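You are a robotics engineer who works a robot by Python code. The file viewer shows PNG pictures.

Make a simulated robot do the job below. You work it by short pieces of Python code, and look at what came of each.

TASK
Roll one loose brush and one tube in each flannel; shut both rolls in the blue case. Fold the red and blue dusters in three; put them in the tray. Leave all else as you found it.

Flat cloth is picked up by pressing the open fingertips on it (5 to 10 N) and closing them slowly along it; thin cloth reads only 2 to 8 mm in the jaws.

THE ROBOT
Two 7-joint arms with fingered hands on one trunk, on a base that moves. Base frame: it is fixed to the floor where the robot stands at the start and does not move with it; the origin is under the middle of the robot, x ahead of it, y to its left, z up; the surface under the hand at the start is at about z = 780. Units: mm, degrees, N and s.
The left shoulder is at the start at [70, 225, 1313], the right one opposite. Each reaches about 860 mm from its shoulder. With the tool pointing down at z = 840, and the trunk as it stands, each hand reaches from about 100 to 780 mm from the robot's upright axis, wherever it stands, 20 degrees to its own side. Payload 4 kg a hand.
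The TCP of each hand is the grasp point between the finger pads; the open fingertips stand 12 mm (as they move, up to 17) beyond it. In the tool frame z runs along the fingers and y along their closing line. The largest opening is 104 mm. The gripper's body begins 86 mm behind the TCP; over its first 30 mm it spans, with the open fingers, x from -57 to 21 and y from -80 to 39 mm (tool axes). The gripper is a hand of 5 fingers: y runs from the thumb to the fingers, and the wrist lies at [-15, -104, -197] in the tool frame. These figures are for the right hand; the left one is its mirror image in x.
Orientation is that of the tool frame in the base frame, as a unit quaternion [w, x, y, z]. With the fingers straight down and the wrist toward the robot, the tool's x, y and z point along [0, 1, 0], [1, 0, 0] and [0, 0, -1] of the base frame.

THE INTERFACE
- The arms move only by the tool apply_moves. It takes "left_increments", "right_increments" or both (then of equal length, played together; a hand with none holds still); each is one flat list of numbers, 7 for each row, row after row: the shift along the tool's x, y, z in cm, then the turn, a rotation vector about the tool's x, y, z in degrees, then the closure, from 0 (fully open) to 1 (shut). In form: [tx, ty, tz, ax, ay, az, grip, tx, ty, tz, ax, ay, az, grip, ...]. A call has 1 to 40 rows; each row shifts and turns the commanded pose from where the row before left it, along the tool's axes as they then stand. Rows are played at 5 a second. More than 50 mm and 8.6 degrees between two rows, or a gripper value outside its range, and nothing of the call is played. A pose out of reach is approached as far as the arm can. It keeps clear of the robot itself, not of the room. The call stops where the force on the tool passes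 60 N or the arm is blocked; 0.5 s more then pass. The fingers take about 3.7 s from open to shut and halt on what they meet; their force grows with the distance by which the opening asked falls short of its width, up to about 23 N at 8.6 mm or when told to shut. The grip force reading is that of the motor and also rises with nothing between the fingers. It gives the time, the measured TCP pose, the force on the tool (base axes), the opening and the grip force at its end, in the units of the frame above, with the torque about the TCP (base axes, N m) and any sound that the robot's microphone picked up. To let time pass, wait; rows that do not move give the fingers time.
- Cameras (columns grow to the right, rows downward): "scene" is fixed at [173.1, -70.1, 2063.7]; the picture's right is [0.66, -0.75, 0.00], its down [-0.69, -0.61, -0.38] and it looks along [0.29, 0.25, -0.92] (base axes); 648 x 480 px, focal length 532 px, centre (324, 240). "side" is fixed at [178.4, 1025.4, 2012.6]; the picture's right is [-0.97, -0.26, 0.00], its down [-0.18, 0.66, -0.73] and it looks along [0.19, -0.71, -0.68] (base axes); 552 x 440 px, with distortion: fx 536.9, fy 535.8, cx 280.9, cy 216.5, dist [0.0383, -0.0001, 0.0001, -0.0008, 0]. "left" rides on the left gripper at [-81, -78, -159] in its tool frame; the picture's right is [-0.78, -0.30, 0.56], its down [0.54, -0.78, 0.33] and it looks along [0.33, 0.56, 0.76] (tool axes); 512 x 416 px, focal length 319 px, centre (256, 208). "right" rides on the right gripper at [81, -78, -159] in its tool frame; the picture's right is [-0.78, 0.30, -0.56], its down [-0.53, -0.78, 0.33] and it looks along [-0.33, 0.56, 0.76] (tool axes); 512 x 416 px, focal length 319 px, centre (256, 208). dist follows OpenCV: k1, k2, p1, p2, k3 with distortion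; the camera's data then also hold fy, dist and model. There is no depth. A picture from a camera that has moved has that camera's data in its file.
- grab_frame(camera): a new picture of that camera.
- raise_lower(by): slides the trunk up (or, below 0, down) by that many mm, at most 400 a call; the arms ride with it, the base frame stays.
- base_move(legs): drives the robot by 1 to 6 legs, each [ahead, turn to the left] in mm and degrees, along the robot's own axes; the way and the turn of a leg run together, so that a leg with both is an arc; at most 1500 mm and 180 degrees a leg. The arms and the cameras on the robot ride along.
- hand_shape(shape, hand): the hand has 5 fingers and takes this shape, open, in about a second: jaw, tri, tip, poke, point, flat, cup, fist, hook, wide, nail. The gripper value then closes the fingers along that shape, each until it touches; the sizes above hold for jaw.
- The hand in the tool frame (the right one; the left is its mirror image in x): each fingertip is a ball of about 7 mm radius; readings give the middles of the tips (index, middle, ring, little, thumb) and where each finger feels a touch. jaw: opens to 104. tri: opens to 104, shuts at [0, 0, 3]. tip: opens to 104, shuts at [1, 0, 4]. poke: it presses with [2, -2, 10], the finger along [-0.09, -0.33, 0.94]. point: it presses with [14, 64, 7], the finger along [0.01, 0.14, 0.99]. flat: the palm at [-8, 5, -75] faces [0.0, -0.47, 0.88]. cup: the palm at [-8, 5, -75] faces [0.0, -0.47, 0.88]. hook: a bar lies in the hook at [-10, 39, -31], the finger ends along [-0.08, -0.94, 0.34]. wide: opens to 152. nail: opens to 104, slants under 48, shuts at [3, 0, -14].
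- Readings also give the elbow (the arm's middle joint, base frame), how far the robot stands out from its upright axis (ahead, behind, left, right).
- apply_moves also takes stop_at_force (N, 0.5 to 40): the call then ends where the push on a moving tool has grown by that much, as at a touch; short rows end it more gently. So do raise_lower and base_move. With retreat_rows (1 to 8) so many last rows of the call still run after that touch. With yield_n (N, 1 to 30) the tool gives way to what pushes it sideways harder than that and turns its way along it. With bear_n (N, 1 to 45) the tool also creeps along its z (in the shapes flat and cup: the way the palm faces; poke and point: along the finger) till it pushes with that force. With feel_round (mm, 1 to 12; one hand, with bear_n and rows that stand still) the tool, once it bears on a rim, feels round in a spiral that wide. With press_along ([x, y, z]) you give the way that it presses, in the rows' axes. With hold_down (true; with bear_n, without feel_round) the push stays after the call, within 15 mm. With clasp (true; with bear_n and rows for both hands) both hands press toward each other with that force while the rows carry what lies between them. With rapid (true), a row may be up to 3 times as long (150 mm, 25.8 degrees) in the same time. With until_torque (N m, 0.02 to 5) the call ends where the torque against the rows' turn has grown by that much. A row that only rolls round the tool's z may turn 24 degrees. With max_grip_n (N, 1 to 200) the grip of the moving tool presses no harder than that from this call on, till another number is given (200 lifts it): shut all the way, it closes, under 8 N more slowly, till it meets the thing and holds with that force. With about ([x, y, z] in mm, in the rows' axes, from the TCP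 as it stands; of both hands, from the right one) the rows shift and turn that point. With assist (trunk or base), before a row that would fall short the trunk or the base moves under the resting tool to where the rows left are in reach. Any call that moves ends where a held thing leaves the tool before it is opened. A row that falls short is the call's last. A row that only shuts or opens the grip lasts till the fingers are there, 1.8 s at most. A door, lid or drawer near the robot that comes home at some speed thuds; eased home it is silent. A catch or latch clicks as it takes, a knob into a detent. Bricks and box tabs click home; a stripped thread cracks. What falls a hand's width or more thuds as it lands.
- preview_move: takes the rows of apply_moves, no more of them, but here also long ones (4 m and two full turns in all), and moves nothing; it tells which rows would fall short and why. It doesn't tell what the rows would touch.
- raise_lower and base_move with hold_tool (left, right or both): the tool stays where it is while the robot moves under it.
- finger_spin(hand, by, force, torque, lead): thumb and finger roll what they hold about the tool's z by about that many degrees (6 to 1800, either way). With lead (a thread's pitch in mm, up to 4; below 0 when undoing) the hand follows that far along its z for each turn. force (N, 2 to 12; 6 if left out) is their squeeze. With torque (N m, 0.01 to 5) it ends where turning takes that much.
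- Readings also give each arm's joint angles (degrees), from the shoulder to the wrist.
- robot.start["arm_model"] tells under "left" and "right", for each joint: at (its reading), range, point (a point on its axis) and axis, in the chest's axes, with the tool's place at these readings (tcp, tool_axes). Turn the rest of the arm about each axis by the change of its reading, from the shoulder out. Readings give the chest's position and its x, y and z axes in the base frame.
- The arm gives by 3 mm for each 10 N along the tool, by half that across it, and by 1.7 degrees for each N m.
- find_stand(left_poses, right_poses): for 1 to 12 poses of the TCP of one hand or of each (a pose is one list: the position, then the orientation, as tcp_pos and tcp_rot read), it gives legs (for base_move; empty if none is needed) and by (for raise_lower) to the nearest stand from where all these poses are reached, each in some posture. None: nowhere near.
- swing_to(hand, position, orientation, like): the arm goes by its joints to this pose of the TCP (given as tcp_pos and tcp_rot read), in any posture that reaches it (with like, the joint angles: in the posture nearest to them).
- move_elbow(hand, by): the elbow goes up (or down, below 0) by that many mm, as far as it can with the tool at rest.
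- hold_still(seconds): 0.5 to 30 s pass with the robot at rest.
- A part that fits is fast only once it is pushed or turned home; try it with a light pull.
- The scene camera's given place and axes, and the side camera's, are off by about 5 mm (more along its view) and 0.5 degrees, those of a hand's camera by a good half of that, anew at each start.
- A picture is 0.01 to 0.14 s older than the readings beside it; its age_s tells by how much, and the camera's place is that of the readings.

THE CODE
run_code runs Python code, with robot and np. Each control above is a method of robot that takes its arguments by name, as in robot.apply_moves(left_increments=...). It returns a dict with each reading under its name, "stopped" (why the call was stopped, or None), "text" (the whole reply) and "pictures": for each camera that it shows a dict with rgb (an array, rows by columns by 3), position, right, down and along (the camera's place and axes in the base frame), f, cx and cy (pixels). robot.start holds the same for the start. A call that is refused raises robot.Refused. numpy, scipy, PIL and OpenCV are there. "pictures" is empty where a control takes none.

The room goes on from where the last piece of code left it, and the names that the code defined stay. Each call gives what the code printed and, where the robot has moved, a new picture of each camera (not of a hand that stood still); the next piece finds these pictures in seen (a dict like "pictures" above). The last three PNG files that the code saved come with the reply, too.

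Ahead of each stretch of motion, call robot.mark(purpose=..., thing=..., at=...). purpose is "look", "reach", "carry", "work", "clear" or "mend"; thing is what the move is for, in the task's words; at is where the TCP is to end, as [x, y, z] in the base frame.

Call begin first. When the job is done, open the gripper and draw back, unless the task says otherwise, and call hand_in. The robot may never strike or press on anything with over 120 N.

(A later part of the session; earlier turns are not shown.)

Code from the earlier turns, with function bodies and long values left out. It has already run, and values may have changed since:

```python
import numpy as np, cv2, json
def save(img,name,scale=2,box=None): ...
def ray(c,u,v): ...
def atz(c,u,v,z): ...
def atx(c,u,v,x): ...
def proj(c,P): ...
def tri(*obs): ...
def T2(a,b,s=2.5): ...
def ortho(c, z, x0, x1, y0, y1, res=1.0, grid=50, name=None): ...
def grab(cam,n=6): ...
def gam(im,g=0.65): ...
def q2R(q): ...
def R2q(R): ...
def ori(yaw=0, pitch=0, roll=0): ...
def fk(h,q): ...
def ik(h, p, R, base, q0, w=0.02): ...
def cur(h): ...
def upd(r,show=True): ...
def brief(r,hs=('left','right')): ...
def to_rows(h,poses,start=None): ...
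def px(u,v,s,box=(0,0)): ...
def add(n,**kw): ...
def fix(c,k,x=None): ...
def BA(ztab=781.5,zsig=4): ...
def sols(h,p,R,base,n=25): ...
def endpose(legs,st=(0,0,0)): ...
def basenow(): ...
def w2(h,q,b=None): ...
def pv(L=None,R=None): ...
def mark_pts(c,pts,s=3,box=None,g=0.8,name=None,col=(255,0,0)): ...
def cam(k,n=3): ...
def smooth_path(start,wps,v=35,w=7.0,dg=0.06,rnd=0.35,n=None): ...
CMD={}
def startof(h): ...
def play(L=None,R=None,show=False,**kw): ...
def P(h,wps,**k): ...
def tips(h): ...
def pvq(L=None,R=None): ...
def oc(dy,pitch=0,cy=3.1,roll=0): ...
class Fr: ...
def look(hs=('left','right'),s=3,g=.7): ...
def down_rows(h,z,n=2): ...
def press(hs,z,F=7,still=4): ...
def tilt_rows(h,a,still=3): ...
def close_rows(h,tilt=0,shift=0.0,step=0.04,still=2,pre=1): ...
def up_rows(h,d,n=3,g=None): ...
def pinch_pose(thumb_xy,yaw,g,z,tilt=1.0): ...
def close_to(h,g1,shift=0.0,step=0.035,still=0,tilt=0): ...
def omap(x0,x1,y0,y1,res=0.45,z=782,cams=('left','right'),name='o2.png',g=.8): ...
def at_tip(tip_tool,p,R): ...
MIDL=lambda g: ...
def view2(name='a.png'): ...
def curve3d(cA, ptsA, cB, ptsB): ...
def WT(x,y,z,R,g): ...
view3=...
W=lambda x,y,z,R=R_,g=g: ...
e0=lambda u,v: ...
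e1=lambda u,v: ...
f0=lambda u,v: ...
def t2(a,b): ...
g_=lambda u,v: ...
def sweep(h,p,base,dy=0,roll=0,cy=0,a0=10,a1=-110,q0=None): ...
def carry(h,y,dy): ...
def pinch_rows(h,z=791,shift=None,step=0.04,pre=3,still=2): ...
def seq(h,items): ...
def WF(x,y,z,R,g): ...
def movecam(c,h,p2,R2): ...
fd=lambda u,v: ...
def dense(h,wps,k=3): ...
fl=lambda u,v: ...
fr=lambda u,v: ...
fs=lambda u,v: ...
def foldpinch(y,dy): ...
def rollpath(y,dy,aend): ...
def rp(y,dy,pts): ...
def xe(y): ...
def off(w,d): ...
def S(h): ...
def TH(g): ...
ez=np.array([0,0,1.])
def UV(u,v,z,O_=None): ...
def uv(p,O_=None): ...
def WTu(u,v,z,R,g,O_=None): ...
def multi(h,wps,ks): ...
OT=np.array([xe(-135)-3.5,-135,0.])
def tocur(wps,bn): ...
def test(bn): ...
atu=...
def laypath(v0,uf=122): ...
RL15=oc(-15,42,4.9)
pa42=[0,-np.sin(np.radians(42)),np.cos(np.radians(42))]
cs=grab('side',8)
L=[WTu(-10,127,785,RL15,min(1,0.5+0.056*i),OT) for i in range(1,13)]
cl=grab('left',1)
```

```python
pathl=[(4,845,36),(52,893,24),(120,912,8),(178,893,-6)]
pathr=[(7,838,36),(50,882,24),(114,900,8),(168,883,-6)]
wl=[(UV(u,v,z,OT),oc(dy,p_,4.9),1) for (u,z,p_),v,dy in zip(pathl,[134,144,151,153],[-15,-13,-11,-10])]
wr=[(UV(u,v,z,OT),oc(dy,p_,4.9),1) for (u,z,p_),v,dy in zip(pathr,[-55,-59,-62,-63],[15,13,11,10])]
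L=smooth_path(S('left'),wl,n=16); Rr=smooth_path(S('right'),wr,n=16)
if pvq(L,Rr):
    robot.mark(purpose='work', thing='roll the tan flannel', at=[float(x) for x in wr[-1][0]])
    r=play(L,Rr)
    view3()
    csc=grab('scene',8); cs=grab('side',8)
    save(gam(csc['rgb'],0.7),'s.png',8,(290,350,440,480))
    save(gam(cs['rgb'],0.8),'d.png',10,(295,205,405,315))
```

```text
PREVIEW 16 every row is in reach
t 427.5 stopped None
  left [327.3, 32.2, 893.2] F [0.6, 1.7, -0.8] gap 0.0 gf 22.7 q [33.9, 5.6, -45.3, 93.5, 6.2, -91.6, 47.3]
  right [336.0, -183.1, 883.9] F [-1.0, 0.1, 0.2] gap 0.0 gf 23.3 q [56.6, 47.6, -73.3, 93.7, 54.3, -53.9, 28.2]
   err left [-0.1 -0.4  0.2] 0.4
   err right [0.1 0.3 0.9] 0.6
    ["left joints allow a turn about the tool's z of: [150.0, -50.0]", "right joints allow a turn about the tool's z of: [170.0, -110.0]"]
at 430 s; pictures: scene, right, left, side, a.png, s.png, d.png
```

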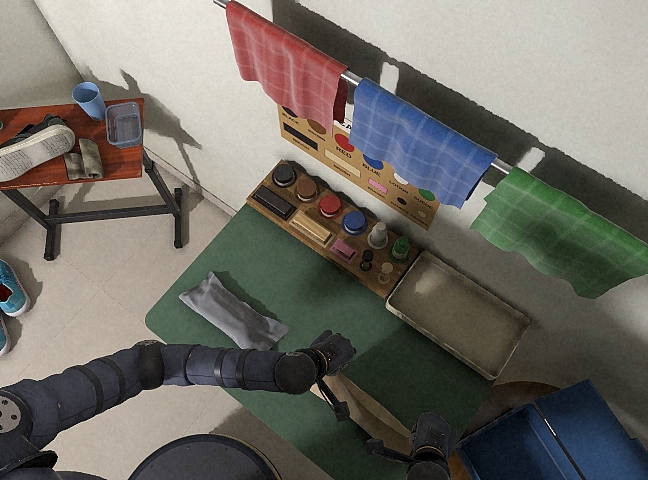

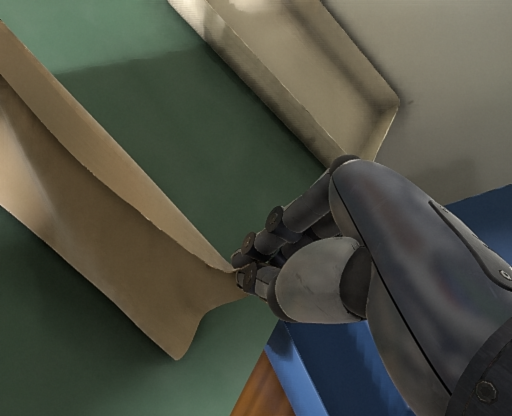

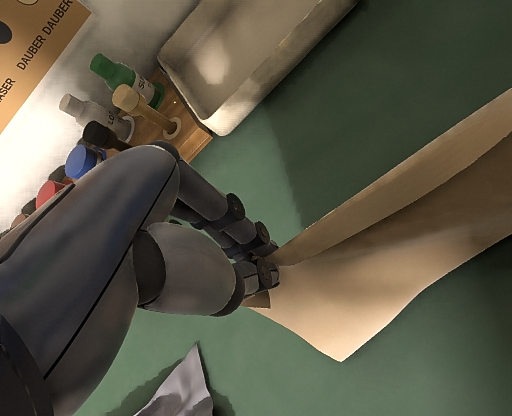

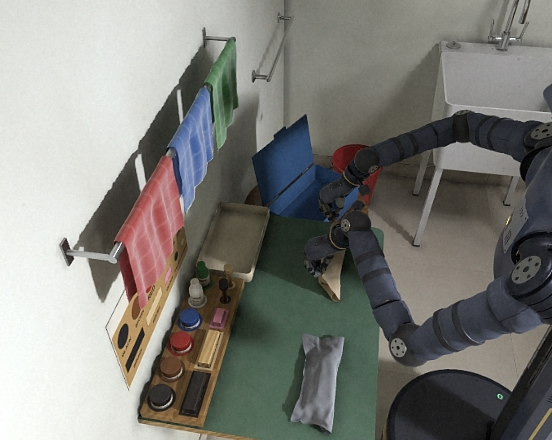

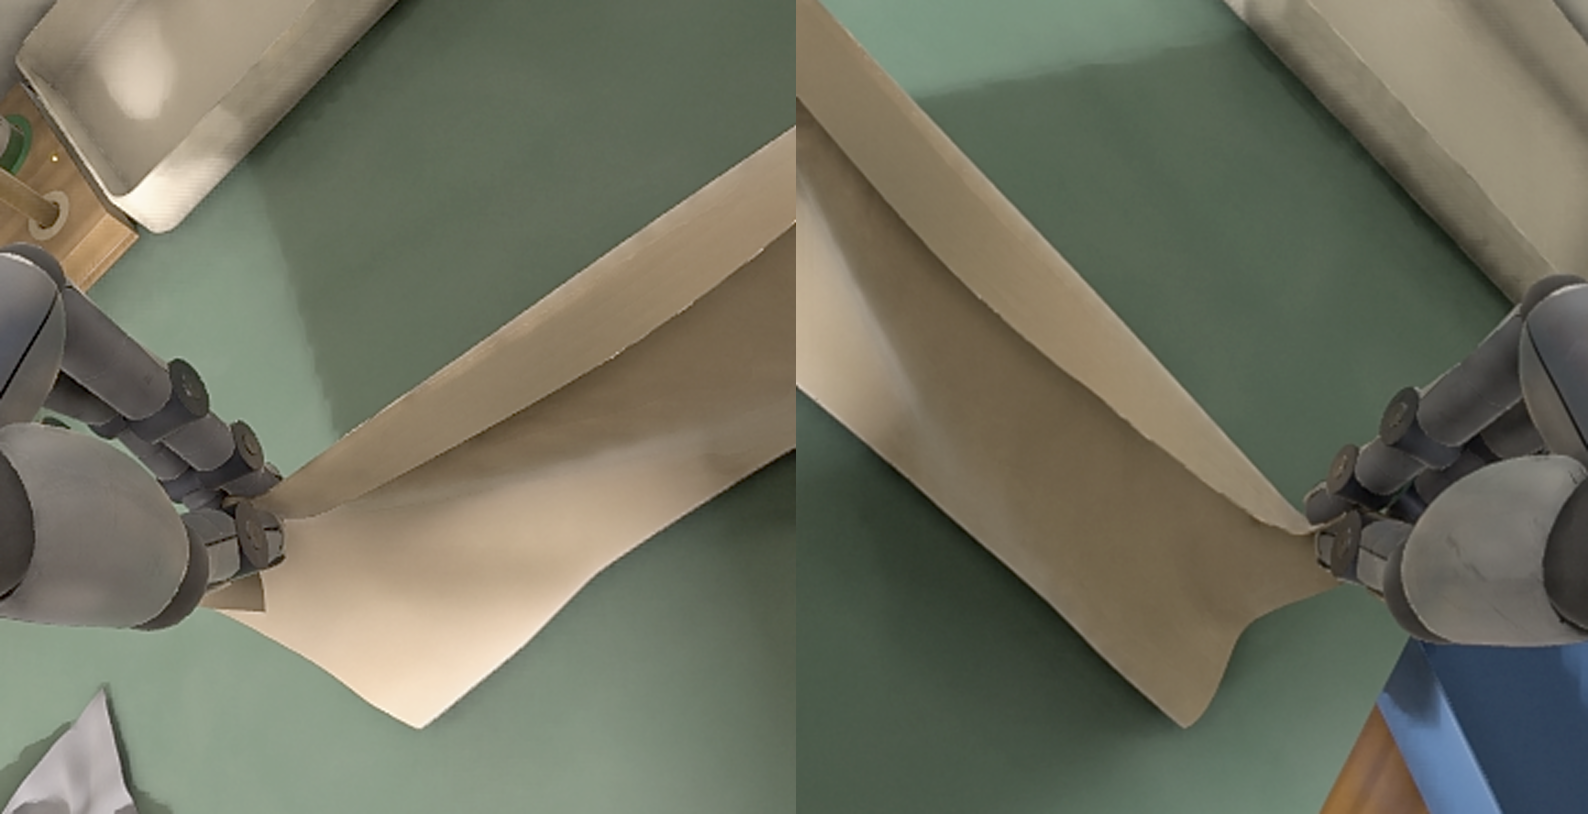

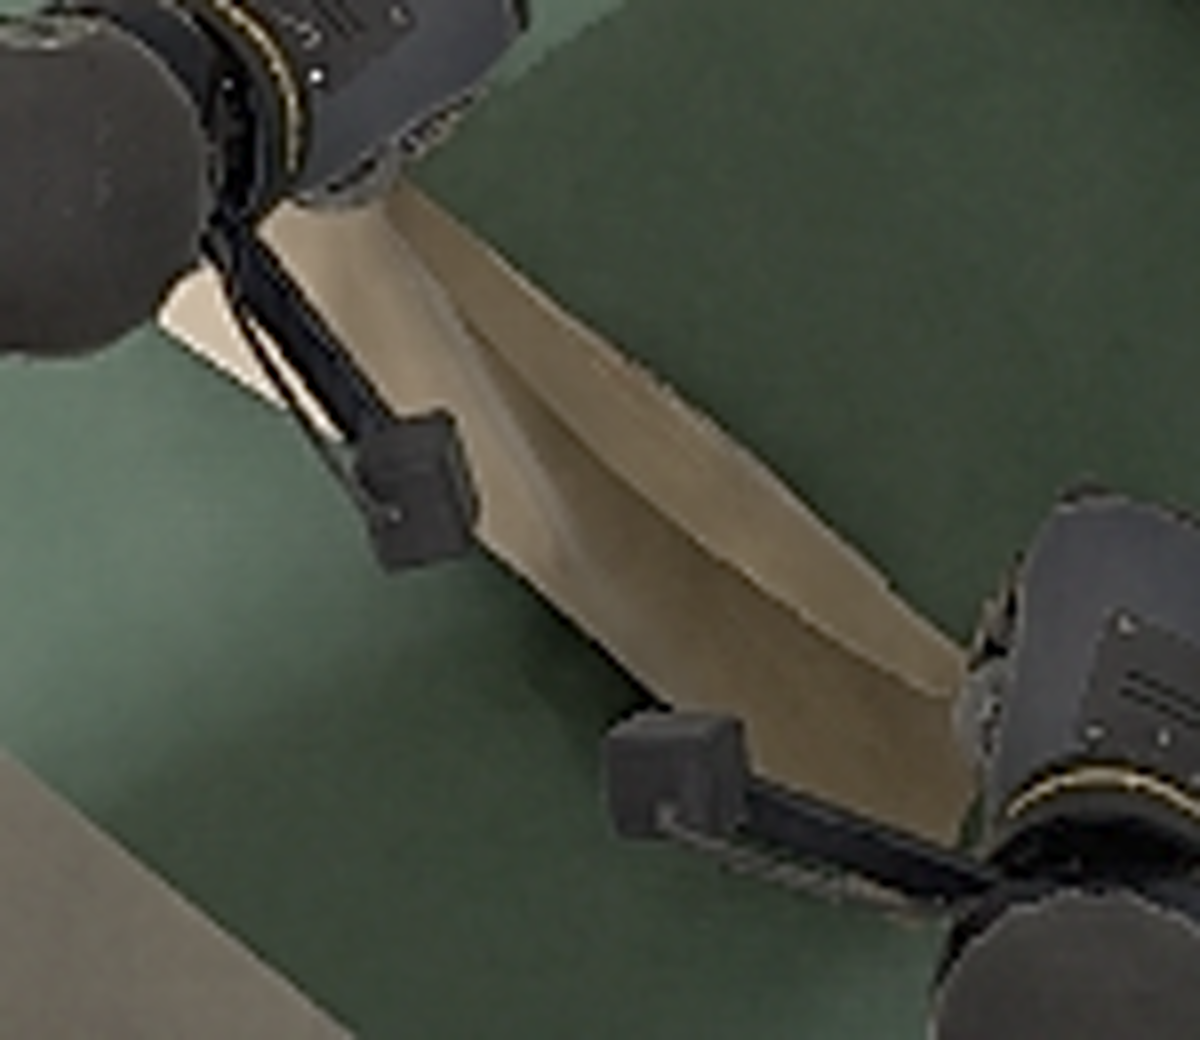

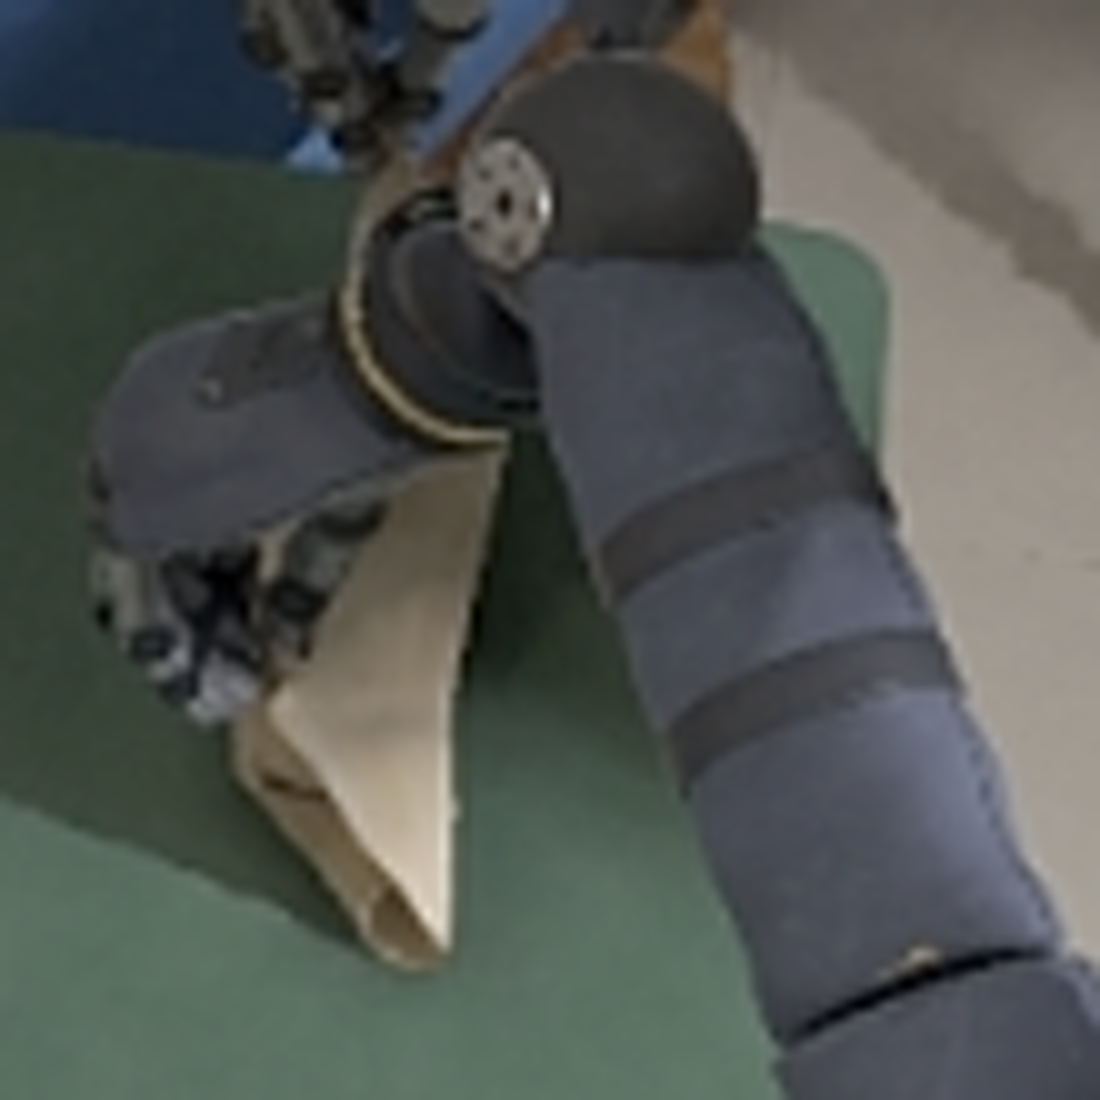

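```python
wl=[(UV(198,157,876,OT),oc(-10,-16,4.9),1),(UV(212,157,860,OT),oc(-10,-22,4.9),1)]
wr=[(UV(188,-67,868,OT),oc(10,-16,4.9),1),(UV(200,-67,853,OT),oc(10,-24,4.9),1)]
L=multi('left',wl,[3,2]); Rr=multi('right',wr,[3,2])
if pvq(L,Rr):
    r=play(L,Rr)
    view3()
```

```text
PREVIEW 5 every row is in reach
t 434.3 stopped None
  left [361.3, 38.4, 859.5] F [-1.9, -0.9, 0.5] gap 0.0 gf 22.3 q [41.4, 1.2, -38.1, 70.7, 19.4, -89.4, 38.2]
  right [368.7, -183.2, 853.7] F [-1.9, 1.0, 0.2] gap 0.0 gf 23.1 q [62.7, 31.4, -74.5, 64.1, 70.4, -66.4, 10.7]
   err left [ 0.4 -1.1 -0.5] 0.5
   err right [0.6 1.5 0.7] 0.4
    ["left joints allow a turn about the tool's z of: [90.0, -60.0]", "right joints allow a turn about the tool's z of: [100.0, -50.0]"]
at 435 s; pictures: scene, right, left, side, a.png
```

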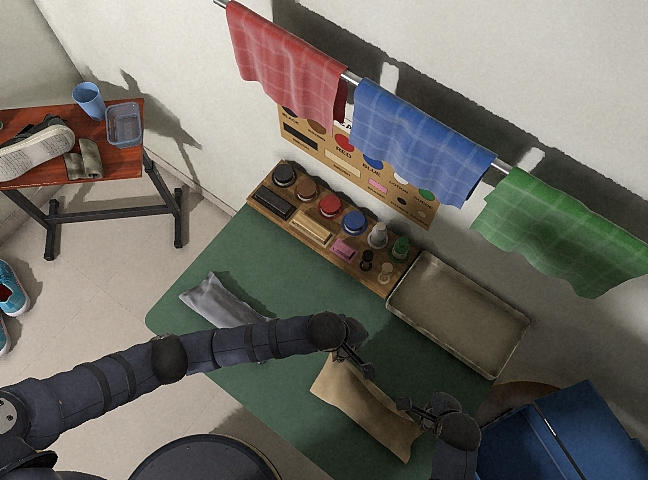

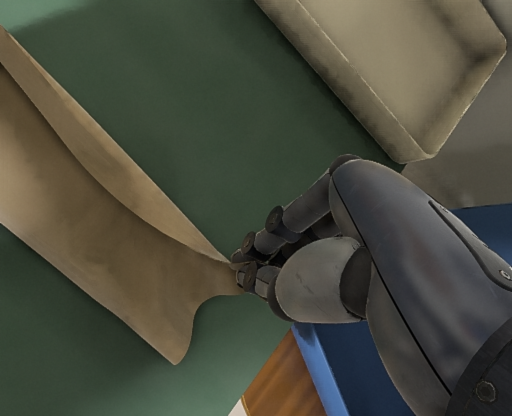

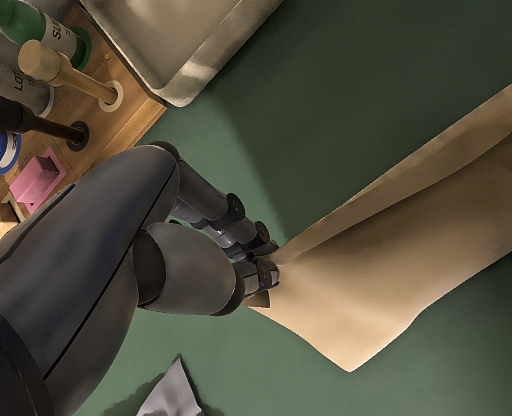

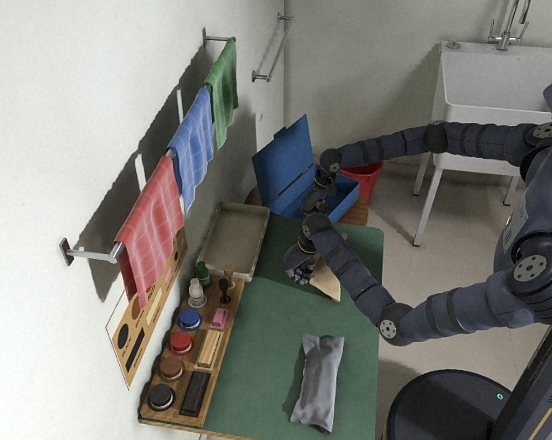

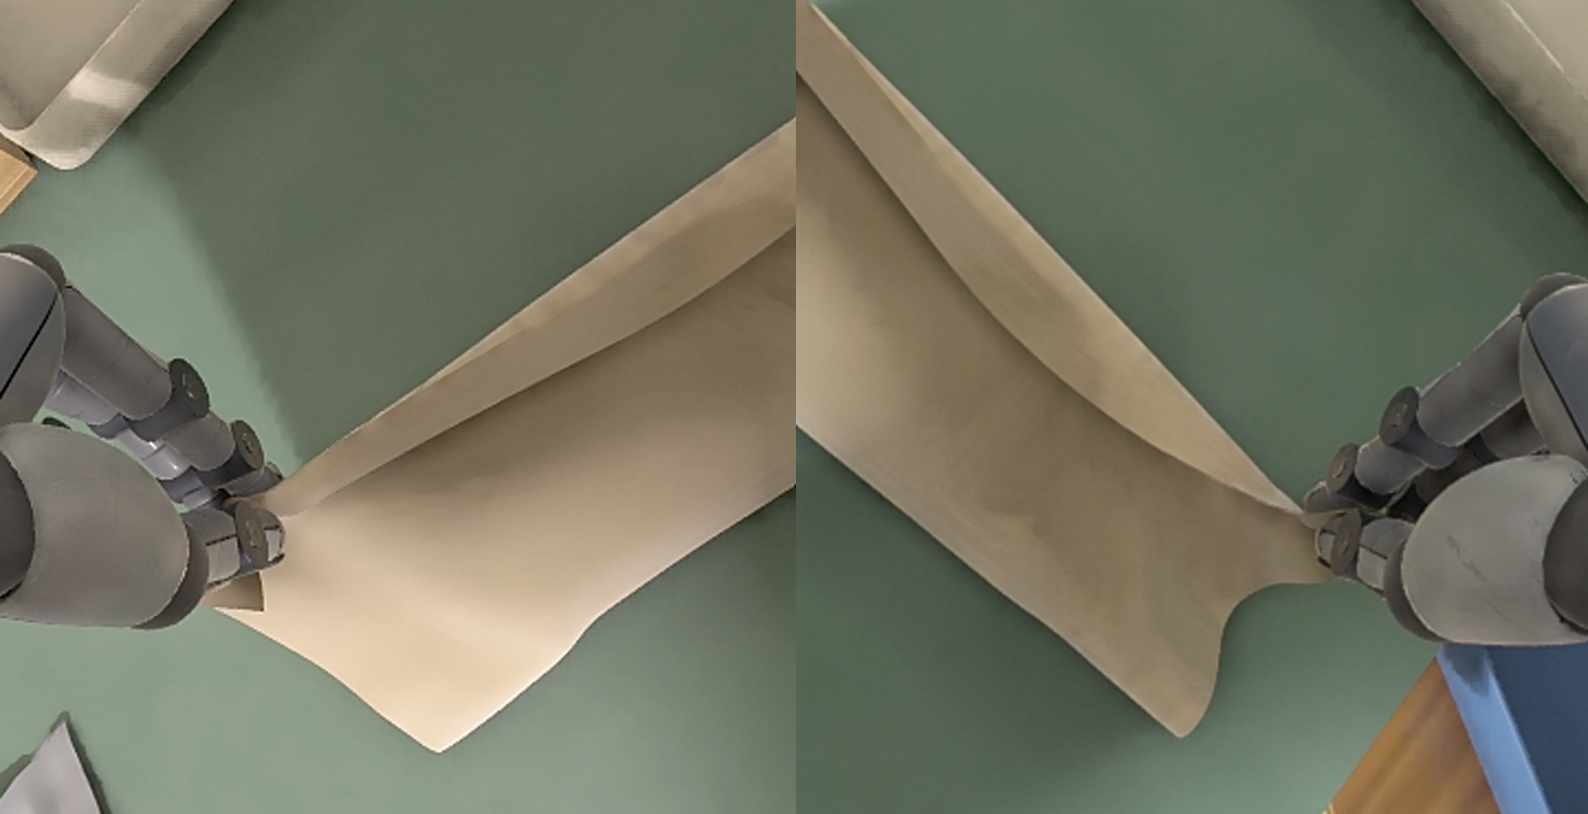

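```python
for pe in (-34,-30,-26,-22):
    wl=[(UV(228,156,835,OT),oc(-10,(pe-22)/2,4.9),1),(UV(234,156,812,OT),oc(-10,pe,4.9),1),(UV(232,156,800,OT),oc(-10,pe,4.9),1)]
    wr=[(UV(213,-66,830,OT),oc(10,(pe-24)/2,4.9),1),(UV(217,-66,812,OT),oc(10,pe,4.9),1),(UV(215,-66,800,OT),oc(10,pe,4.9),1)]
    L=multi('left',wl,[2,2,2]); Rr=multi('right',wr,[2,2,2])
    if pvq(L,Rr):
        r=play(L,Rr); break
view3()
csc=grab('scene',8); save(gam(csc['rgb'],0.7),'s.png',8,(290,340,440,480))
```

```text
PREVIEW 6 every row is in reach
t 438.9 stopped None
  left [381.2, 39.6, 799.2] F [-2.7, 0.0, 0.4] gap 0.0 gf 22.6 q [52.9, -4.0, -42.9, 36.0, 34.5, -77.1, 29.9]
  right [383.6, -182.3, 800.6] F [-1.0, 0.6, 0.9] gap 0.0 gf 22.8 q [64.1, 12.5, -73.9, 26.2, 76.0, -69.0, -8.2]
   err left [ 0.3 -0.6 -0.8] 0.3
   err right [0.6 0.1 0.6] 0.2
    ["left joints allow a turn about the tool's z of: [40.0, -20.0]", "right joints allow a turn about the tool's z of: [50.0, 0.0]"]
at 441 s; pictures: scene, right, left, side, a.png, s.png
```

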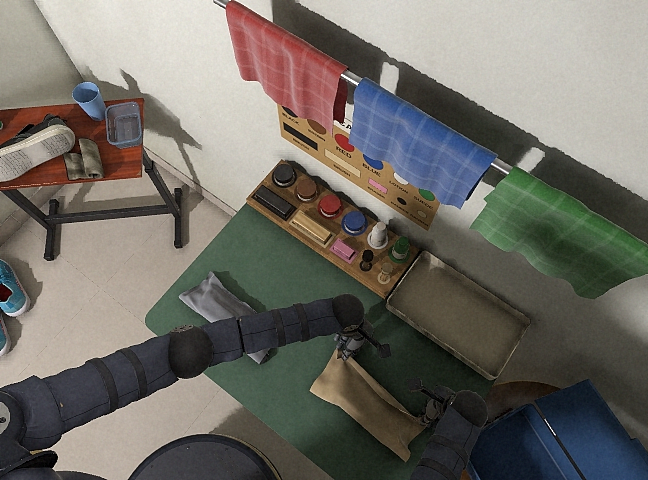

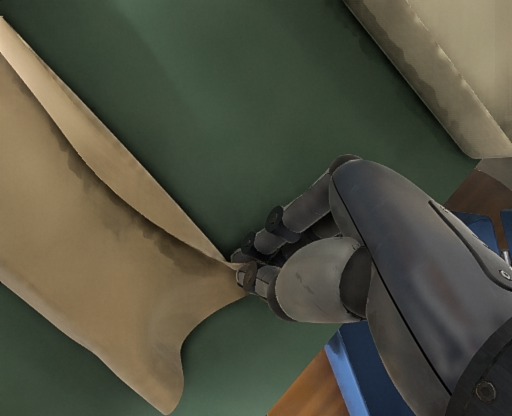

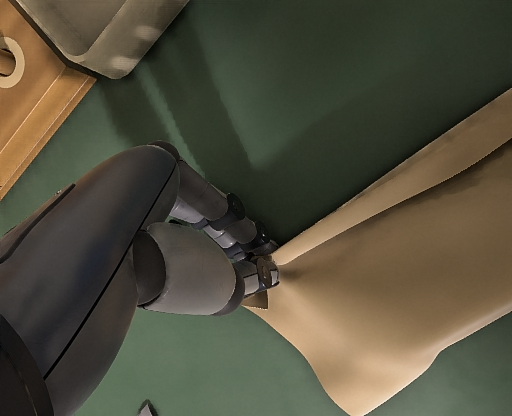

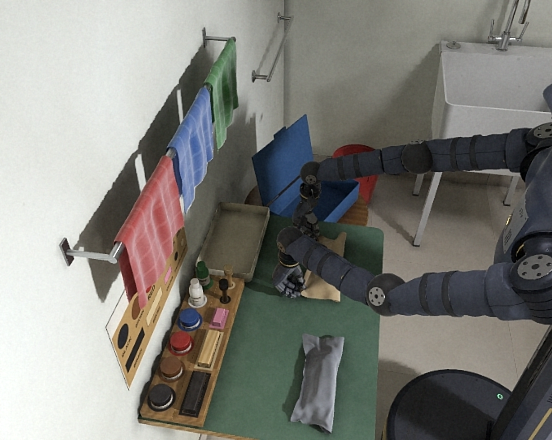

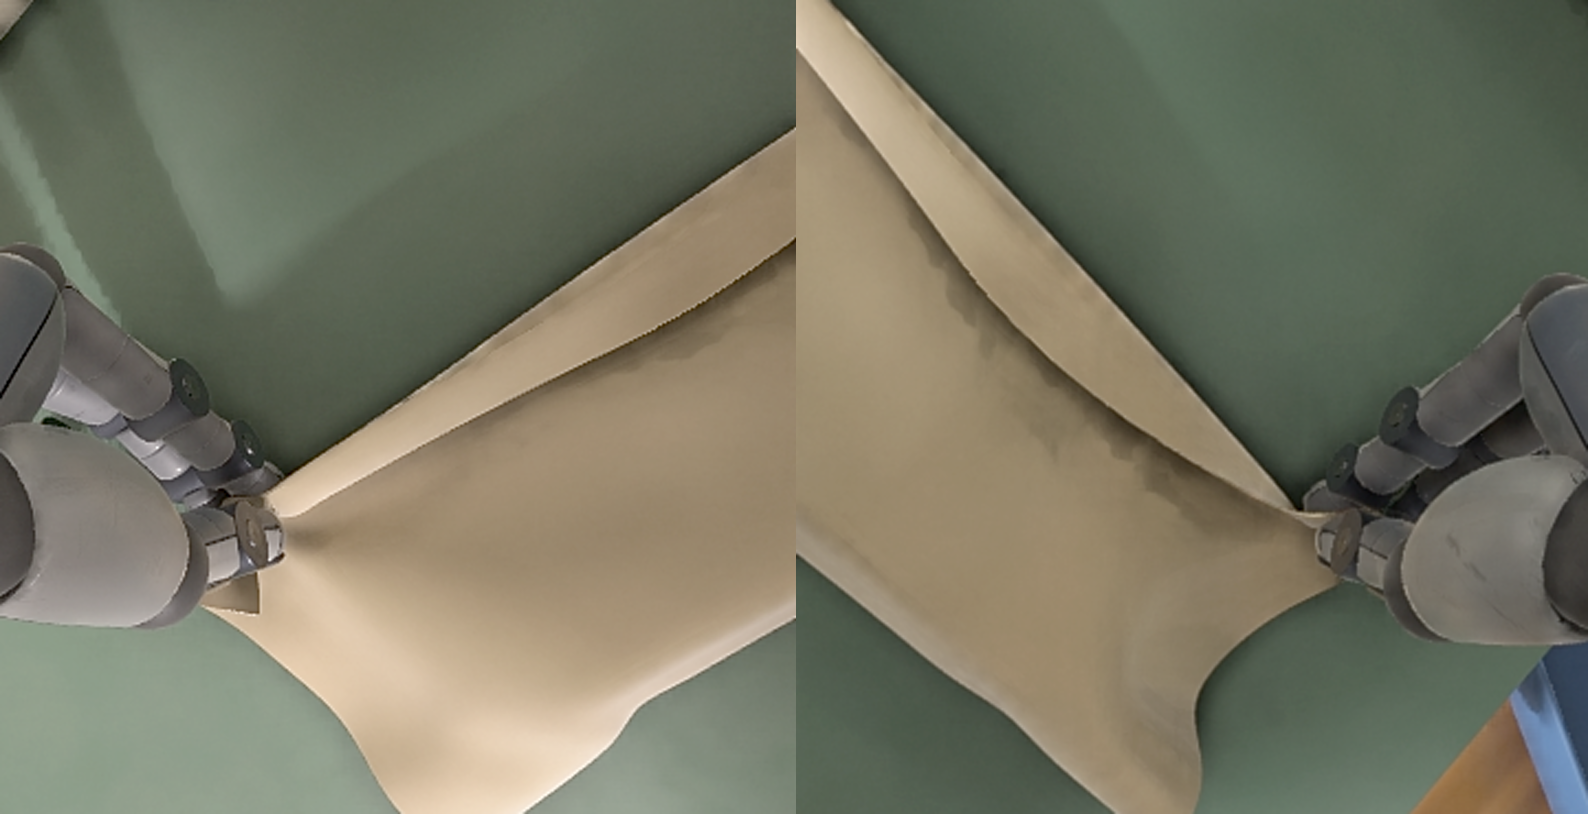

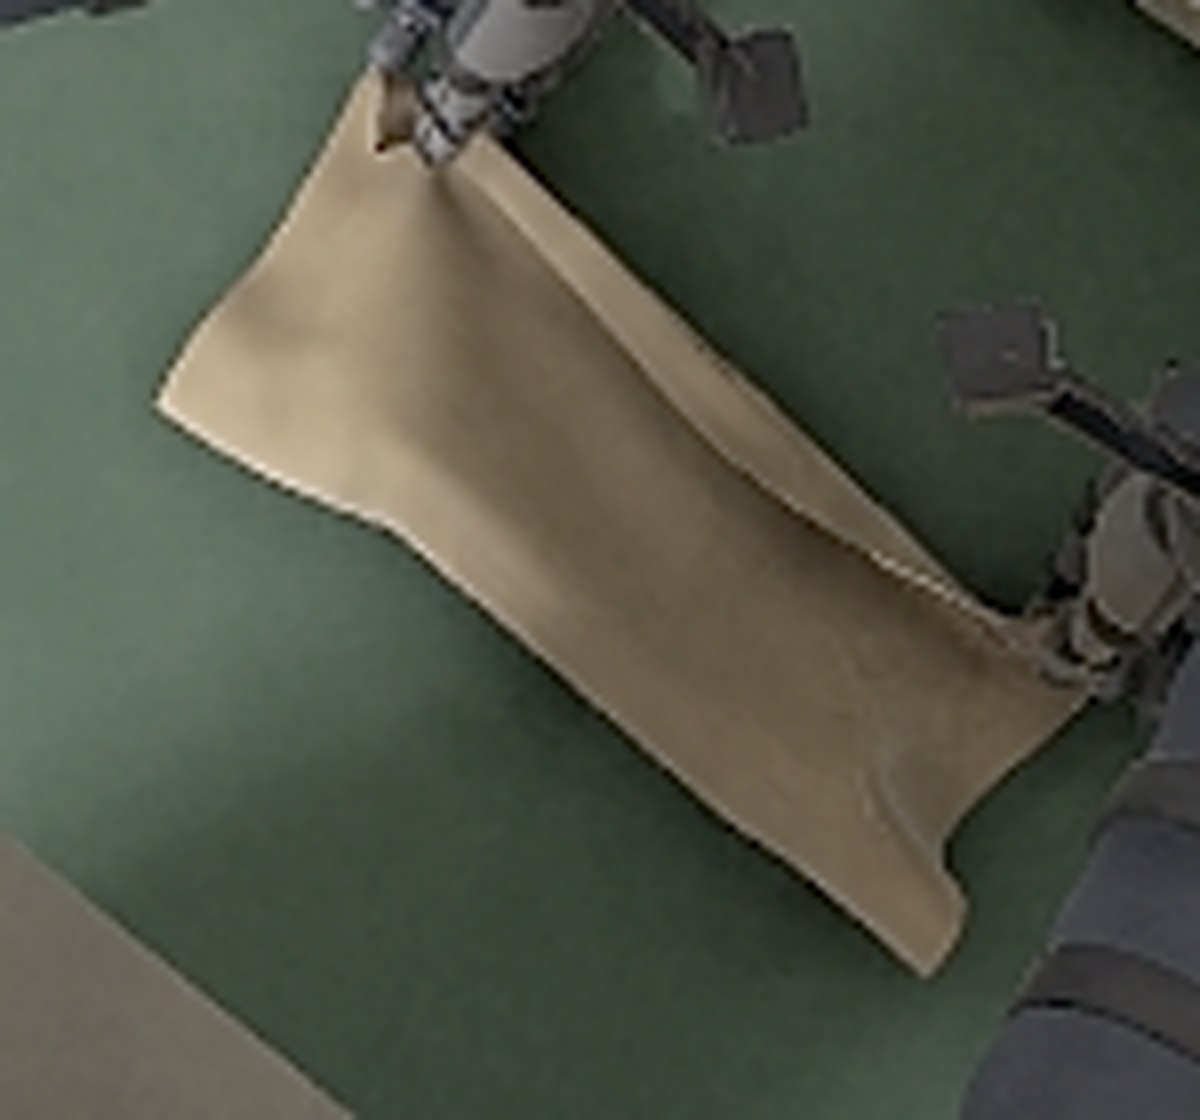

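```python
tl=uv(tips('left')[4],OT); tr=uv(tips('right')[4],OT); print(tl,tr)
wl=[WTu(tl[0],156,800,oc(-10,-18,4.9),0.85,OT),WTu(tl[0]+2,156,797,oc(-10,-4,4.9),0.72,OT),WTu(tl[0]+30,156,795,oc(-10,1,4.9),0.68,OT),WTu(tl[0]+38,158,815,oc(-10,4,4.9),0.62,OT),WTu(tl[0]-10,220,870,oc(-8,8,4.9),0.5,OT),WTu(150,330,880,oc(-4,8,4.9),0.4,OT)]
wr=[WTu(tr[0],-66,800,oc(10,-18,4.9),0.85,OT),WTu(tr[0]+2,-66,797,oc(10,-4,4.9),0.72,OT),WTu(tr[0]+28,-66,795,oc(10,1,4.9),0.68,OT),WTu(tr[0]+36,-67,815,oc(10,4,4.9),0.62,OT),WTu(170,-40,860,oc(6,6,4.9),0.5,OT),WTu(100,20,860,oc(0,6,4.9),0.35,OT)]
ks=[3,3,3,2,3,4]
L=multi('left',wl,ks); Rr=multi('right',wr,ks)
if pvq(L,Rr):
    robot.mark(purpose='clear', thing='tan flannel roll', at=[float(x) for x in wr[-1][0]])
    r=play(L,Rr)
    view3()
    csc=grab('scene',8); save(gam(csc['rgb'],0.7),'s.png',8,(290,330,440,480))
    cs=grab('side',8); save(gam(cs['rgb'],0.8),'d.png',10,(280,205,390,315))
```

```text
[225. 156. 800.] [213. -66. 801.]
PREVIEW 18 every row is in reach
t 447.7 stopped None
  left [322.3, 207.0, 887.4] F [0.2, 0.6, -0.1] gap 61.5 gf 0.0 q [26.5, 39.0, -49.8, 115.6, 6.0, -78.5, 62.5]
  right [302.6, -103.1, 867.9] F [-0.7, -1.6, 0.6] gap 64.4 gf 0.0 q [41.7, 42.1, -68.6, 108.8, 17.1, -61.9, 58.9]
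   err left [-0.6 -0.2 -0.4] 0.4
   err right [ 0.4 -0.1  1.1] 0.6
    ["left joints allow a turn about the tool's z of: [240.0, -80.0]", "right joints allow a turn about the tool's z of: [90.0, -210.0]"]
at 448 s; pictures: scene, right, left, side, a.png, s.png, d.png
```

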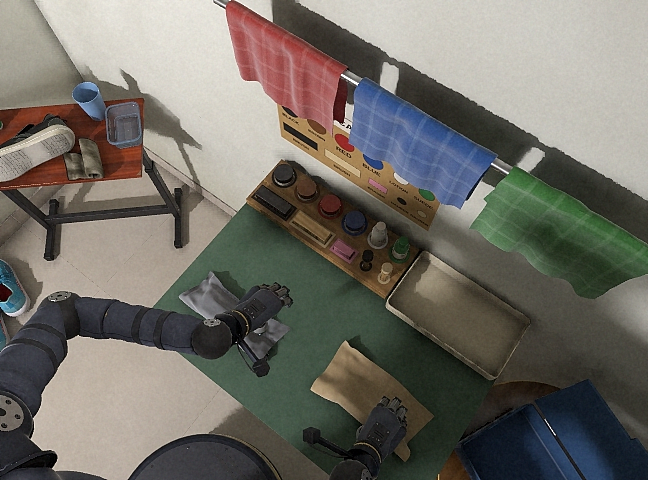

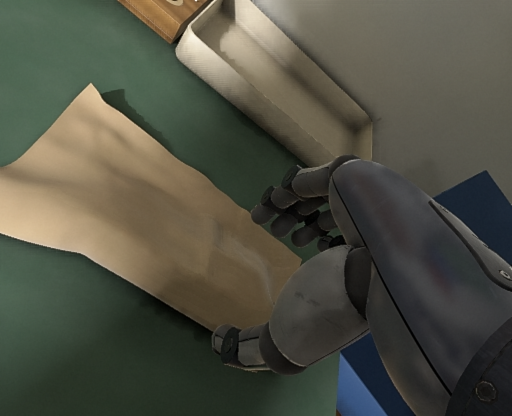

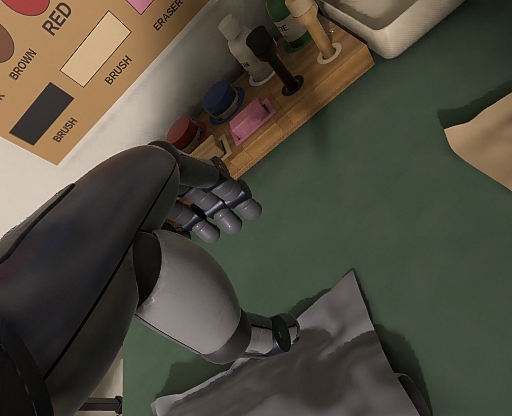

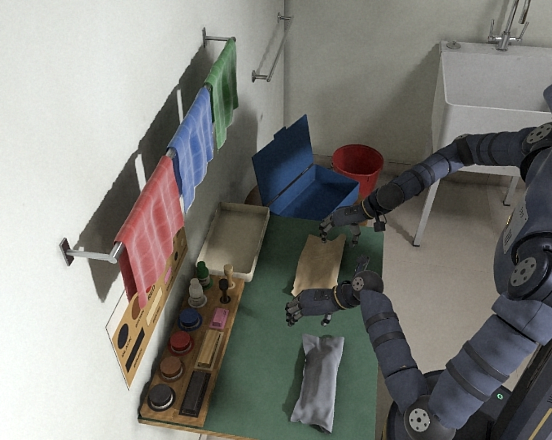

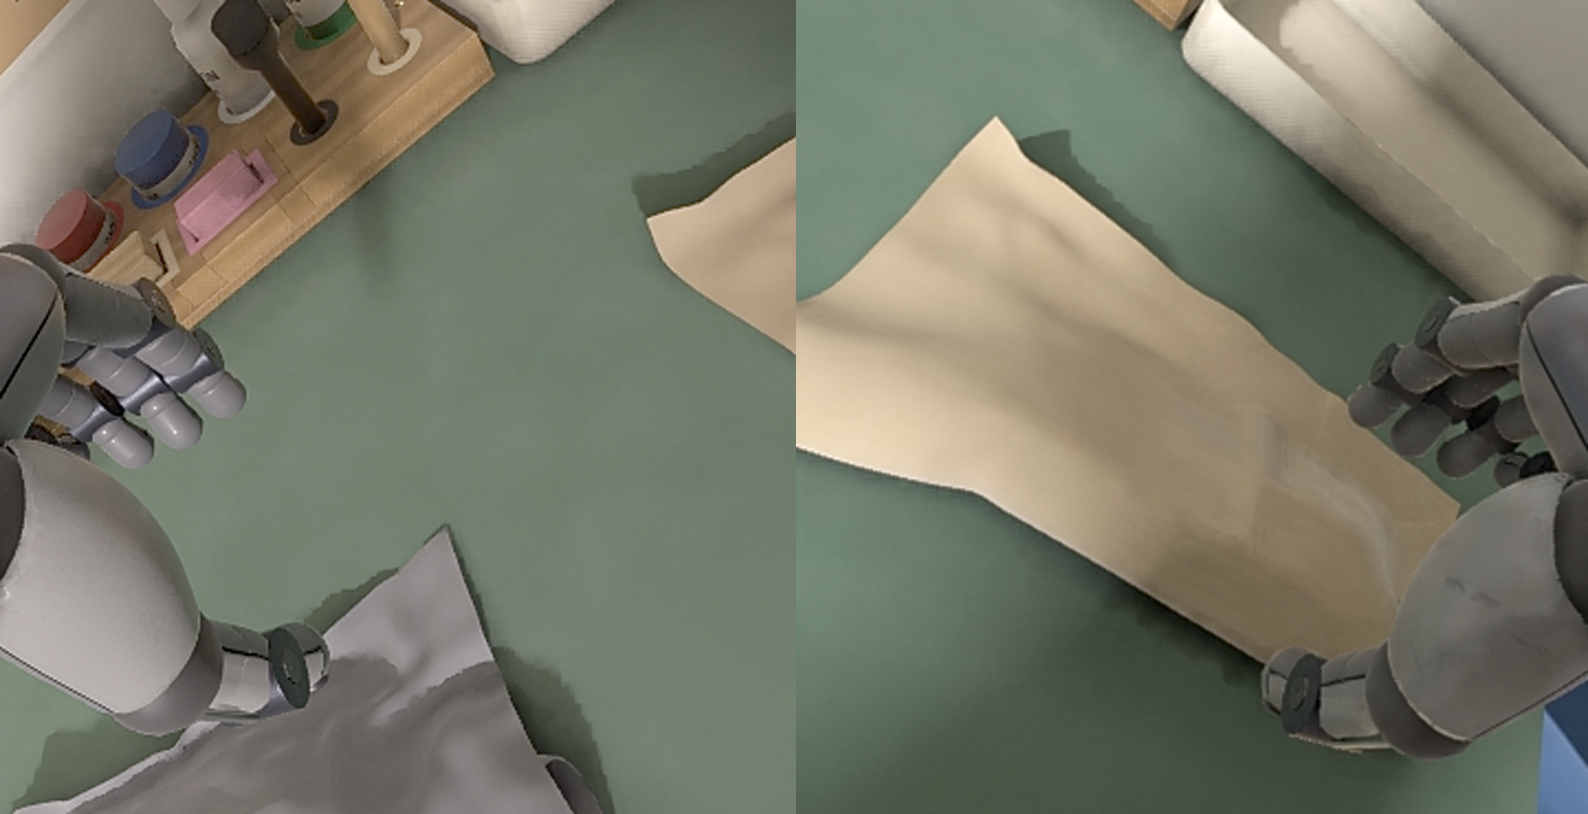

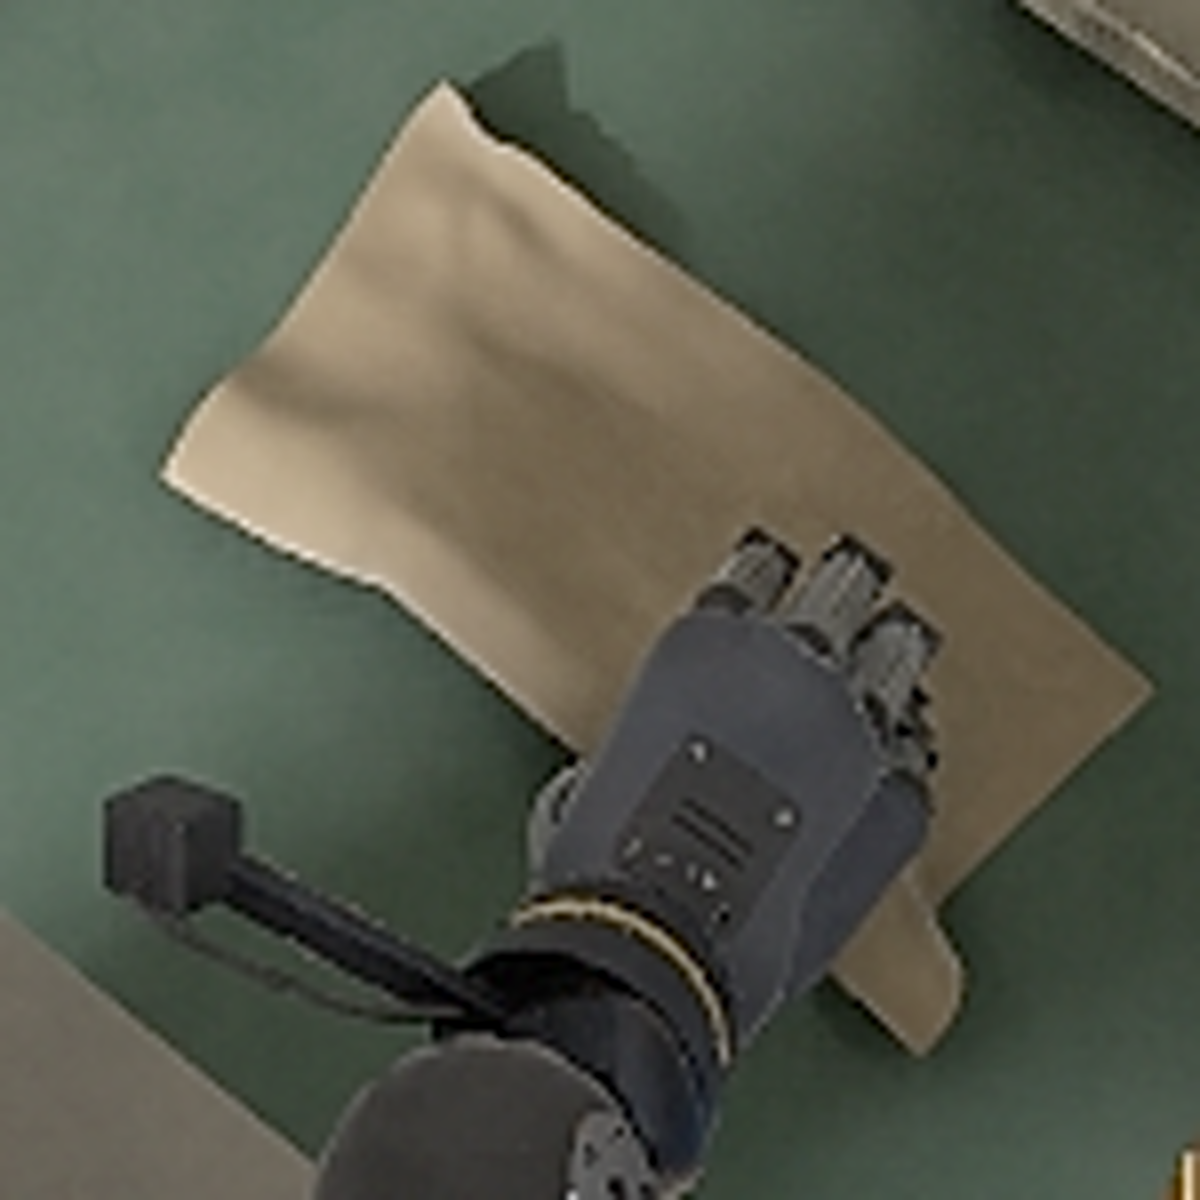

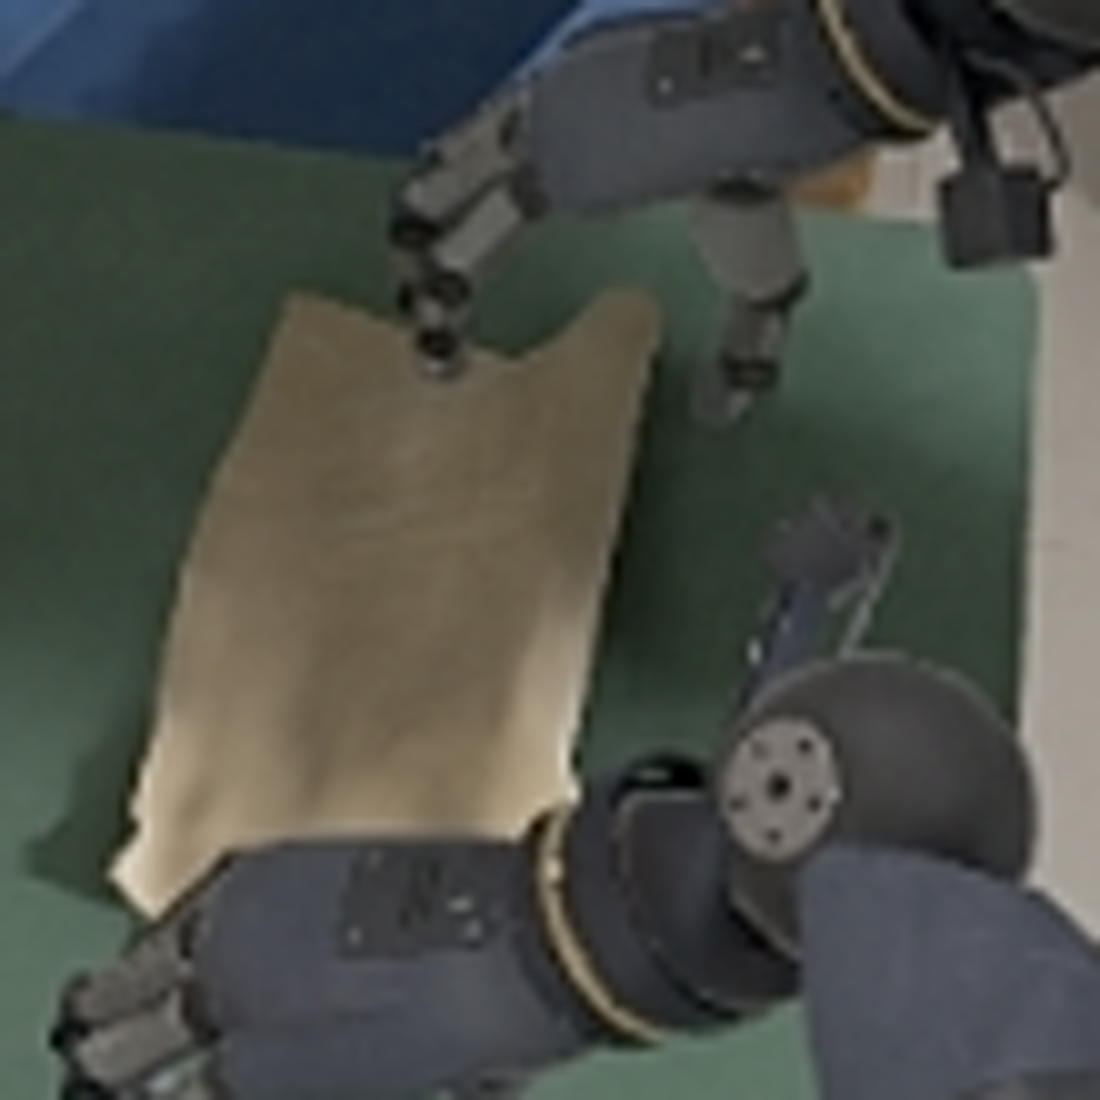

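```python
csc=grab('scene',8); cs=grab('side',8)
save(gam(csc['rgb'],0.6),'s.png',5,(420,350,648,480))
save(gam(cs['rgb'],0.7),'d.png',4,(230,60,552,330))
Rc=oc(0,0,-19)
def pose7(p,R):
    return [float(x) for x in p]+[float(x) for x in R2q(R)]
ec=np.array([np.cos(np.radians(-19)),np.sin(np.radians(-19)),0]); fc=np.array([-ec[1],ec[0],0])
OC=np.array([348,-436.5,0.])  # middle of the case's front wall
def CP(a,b,z): return OC+a*ec+b*fc+z*ez
print(R2q(Rc))
print(robot.find_stand(left_poses=[pose7(CP(72,0,650),oc(0,-6,-19)),pose7(CP(50,0,800),Rc)],right_poses=[pose7(CP(135,0,650),oc(0,6,-19)),pose7(CP(80,0,800),Rc)])['text'])
```

```text
[0.0, 0.8141155183563192, 0.5807029557109399, 0.0]
legs: [[0.0, -59.0], [437.3, 0.0], [0.0, 59.0]]
by: -200.0
at 448 s; pictures: scene, side, s.png, d.png
```

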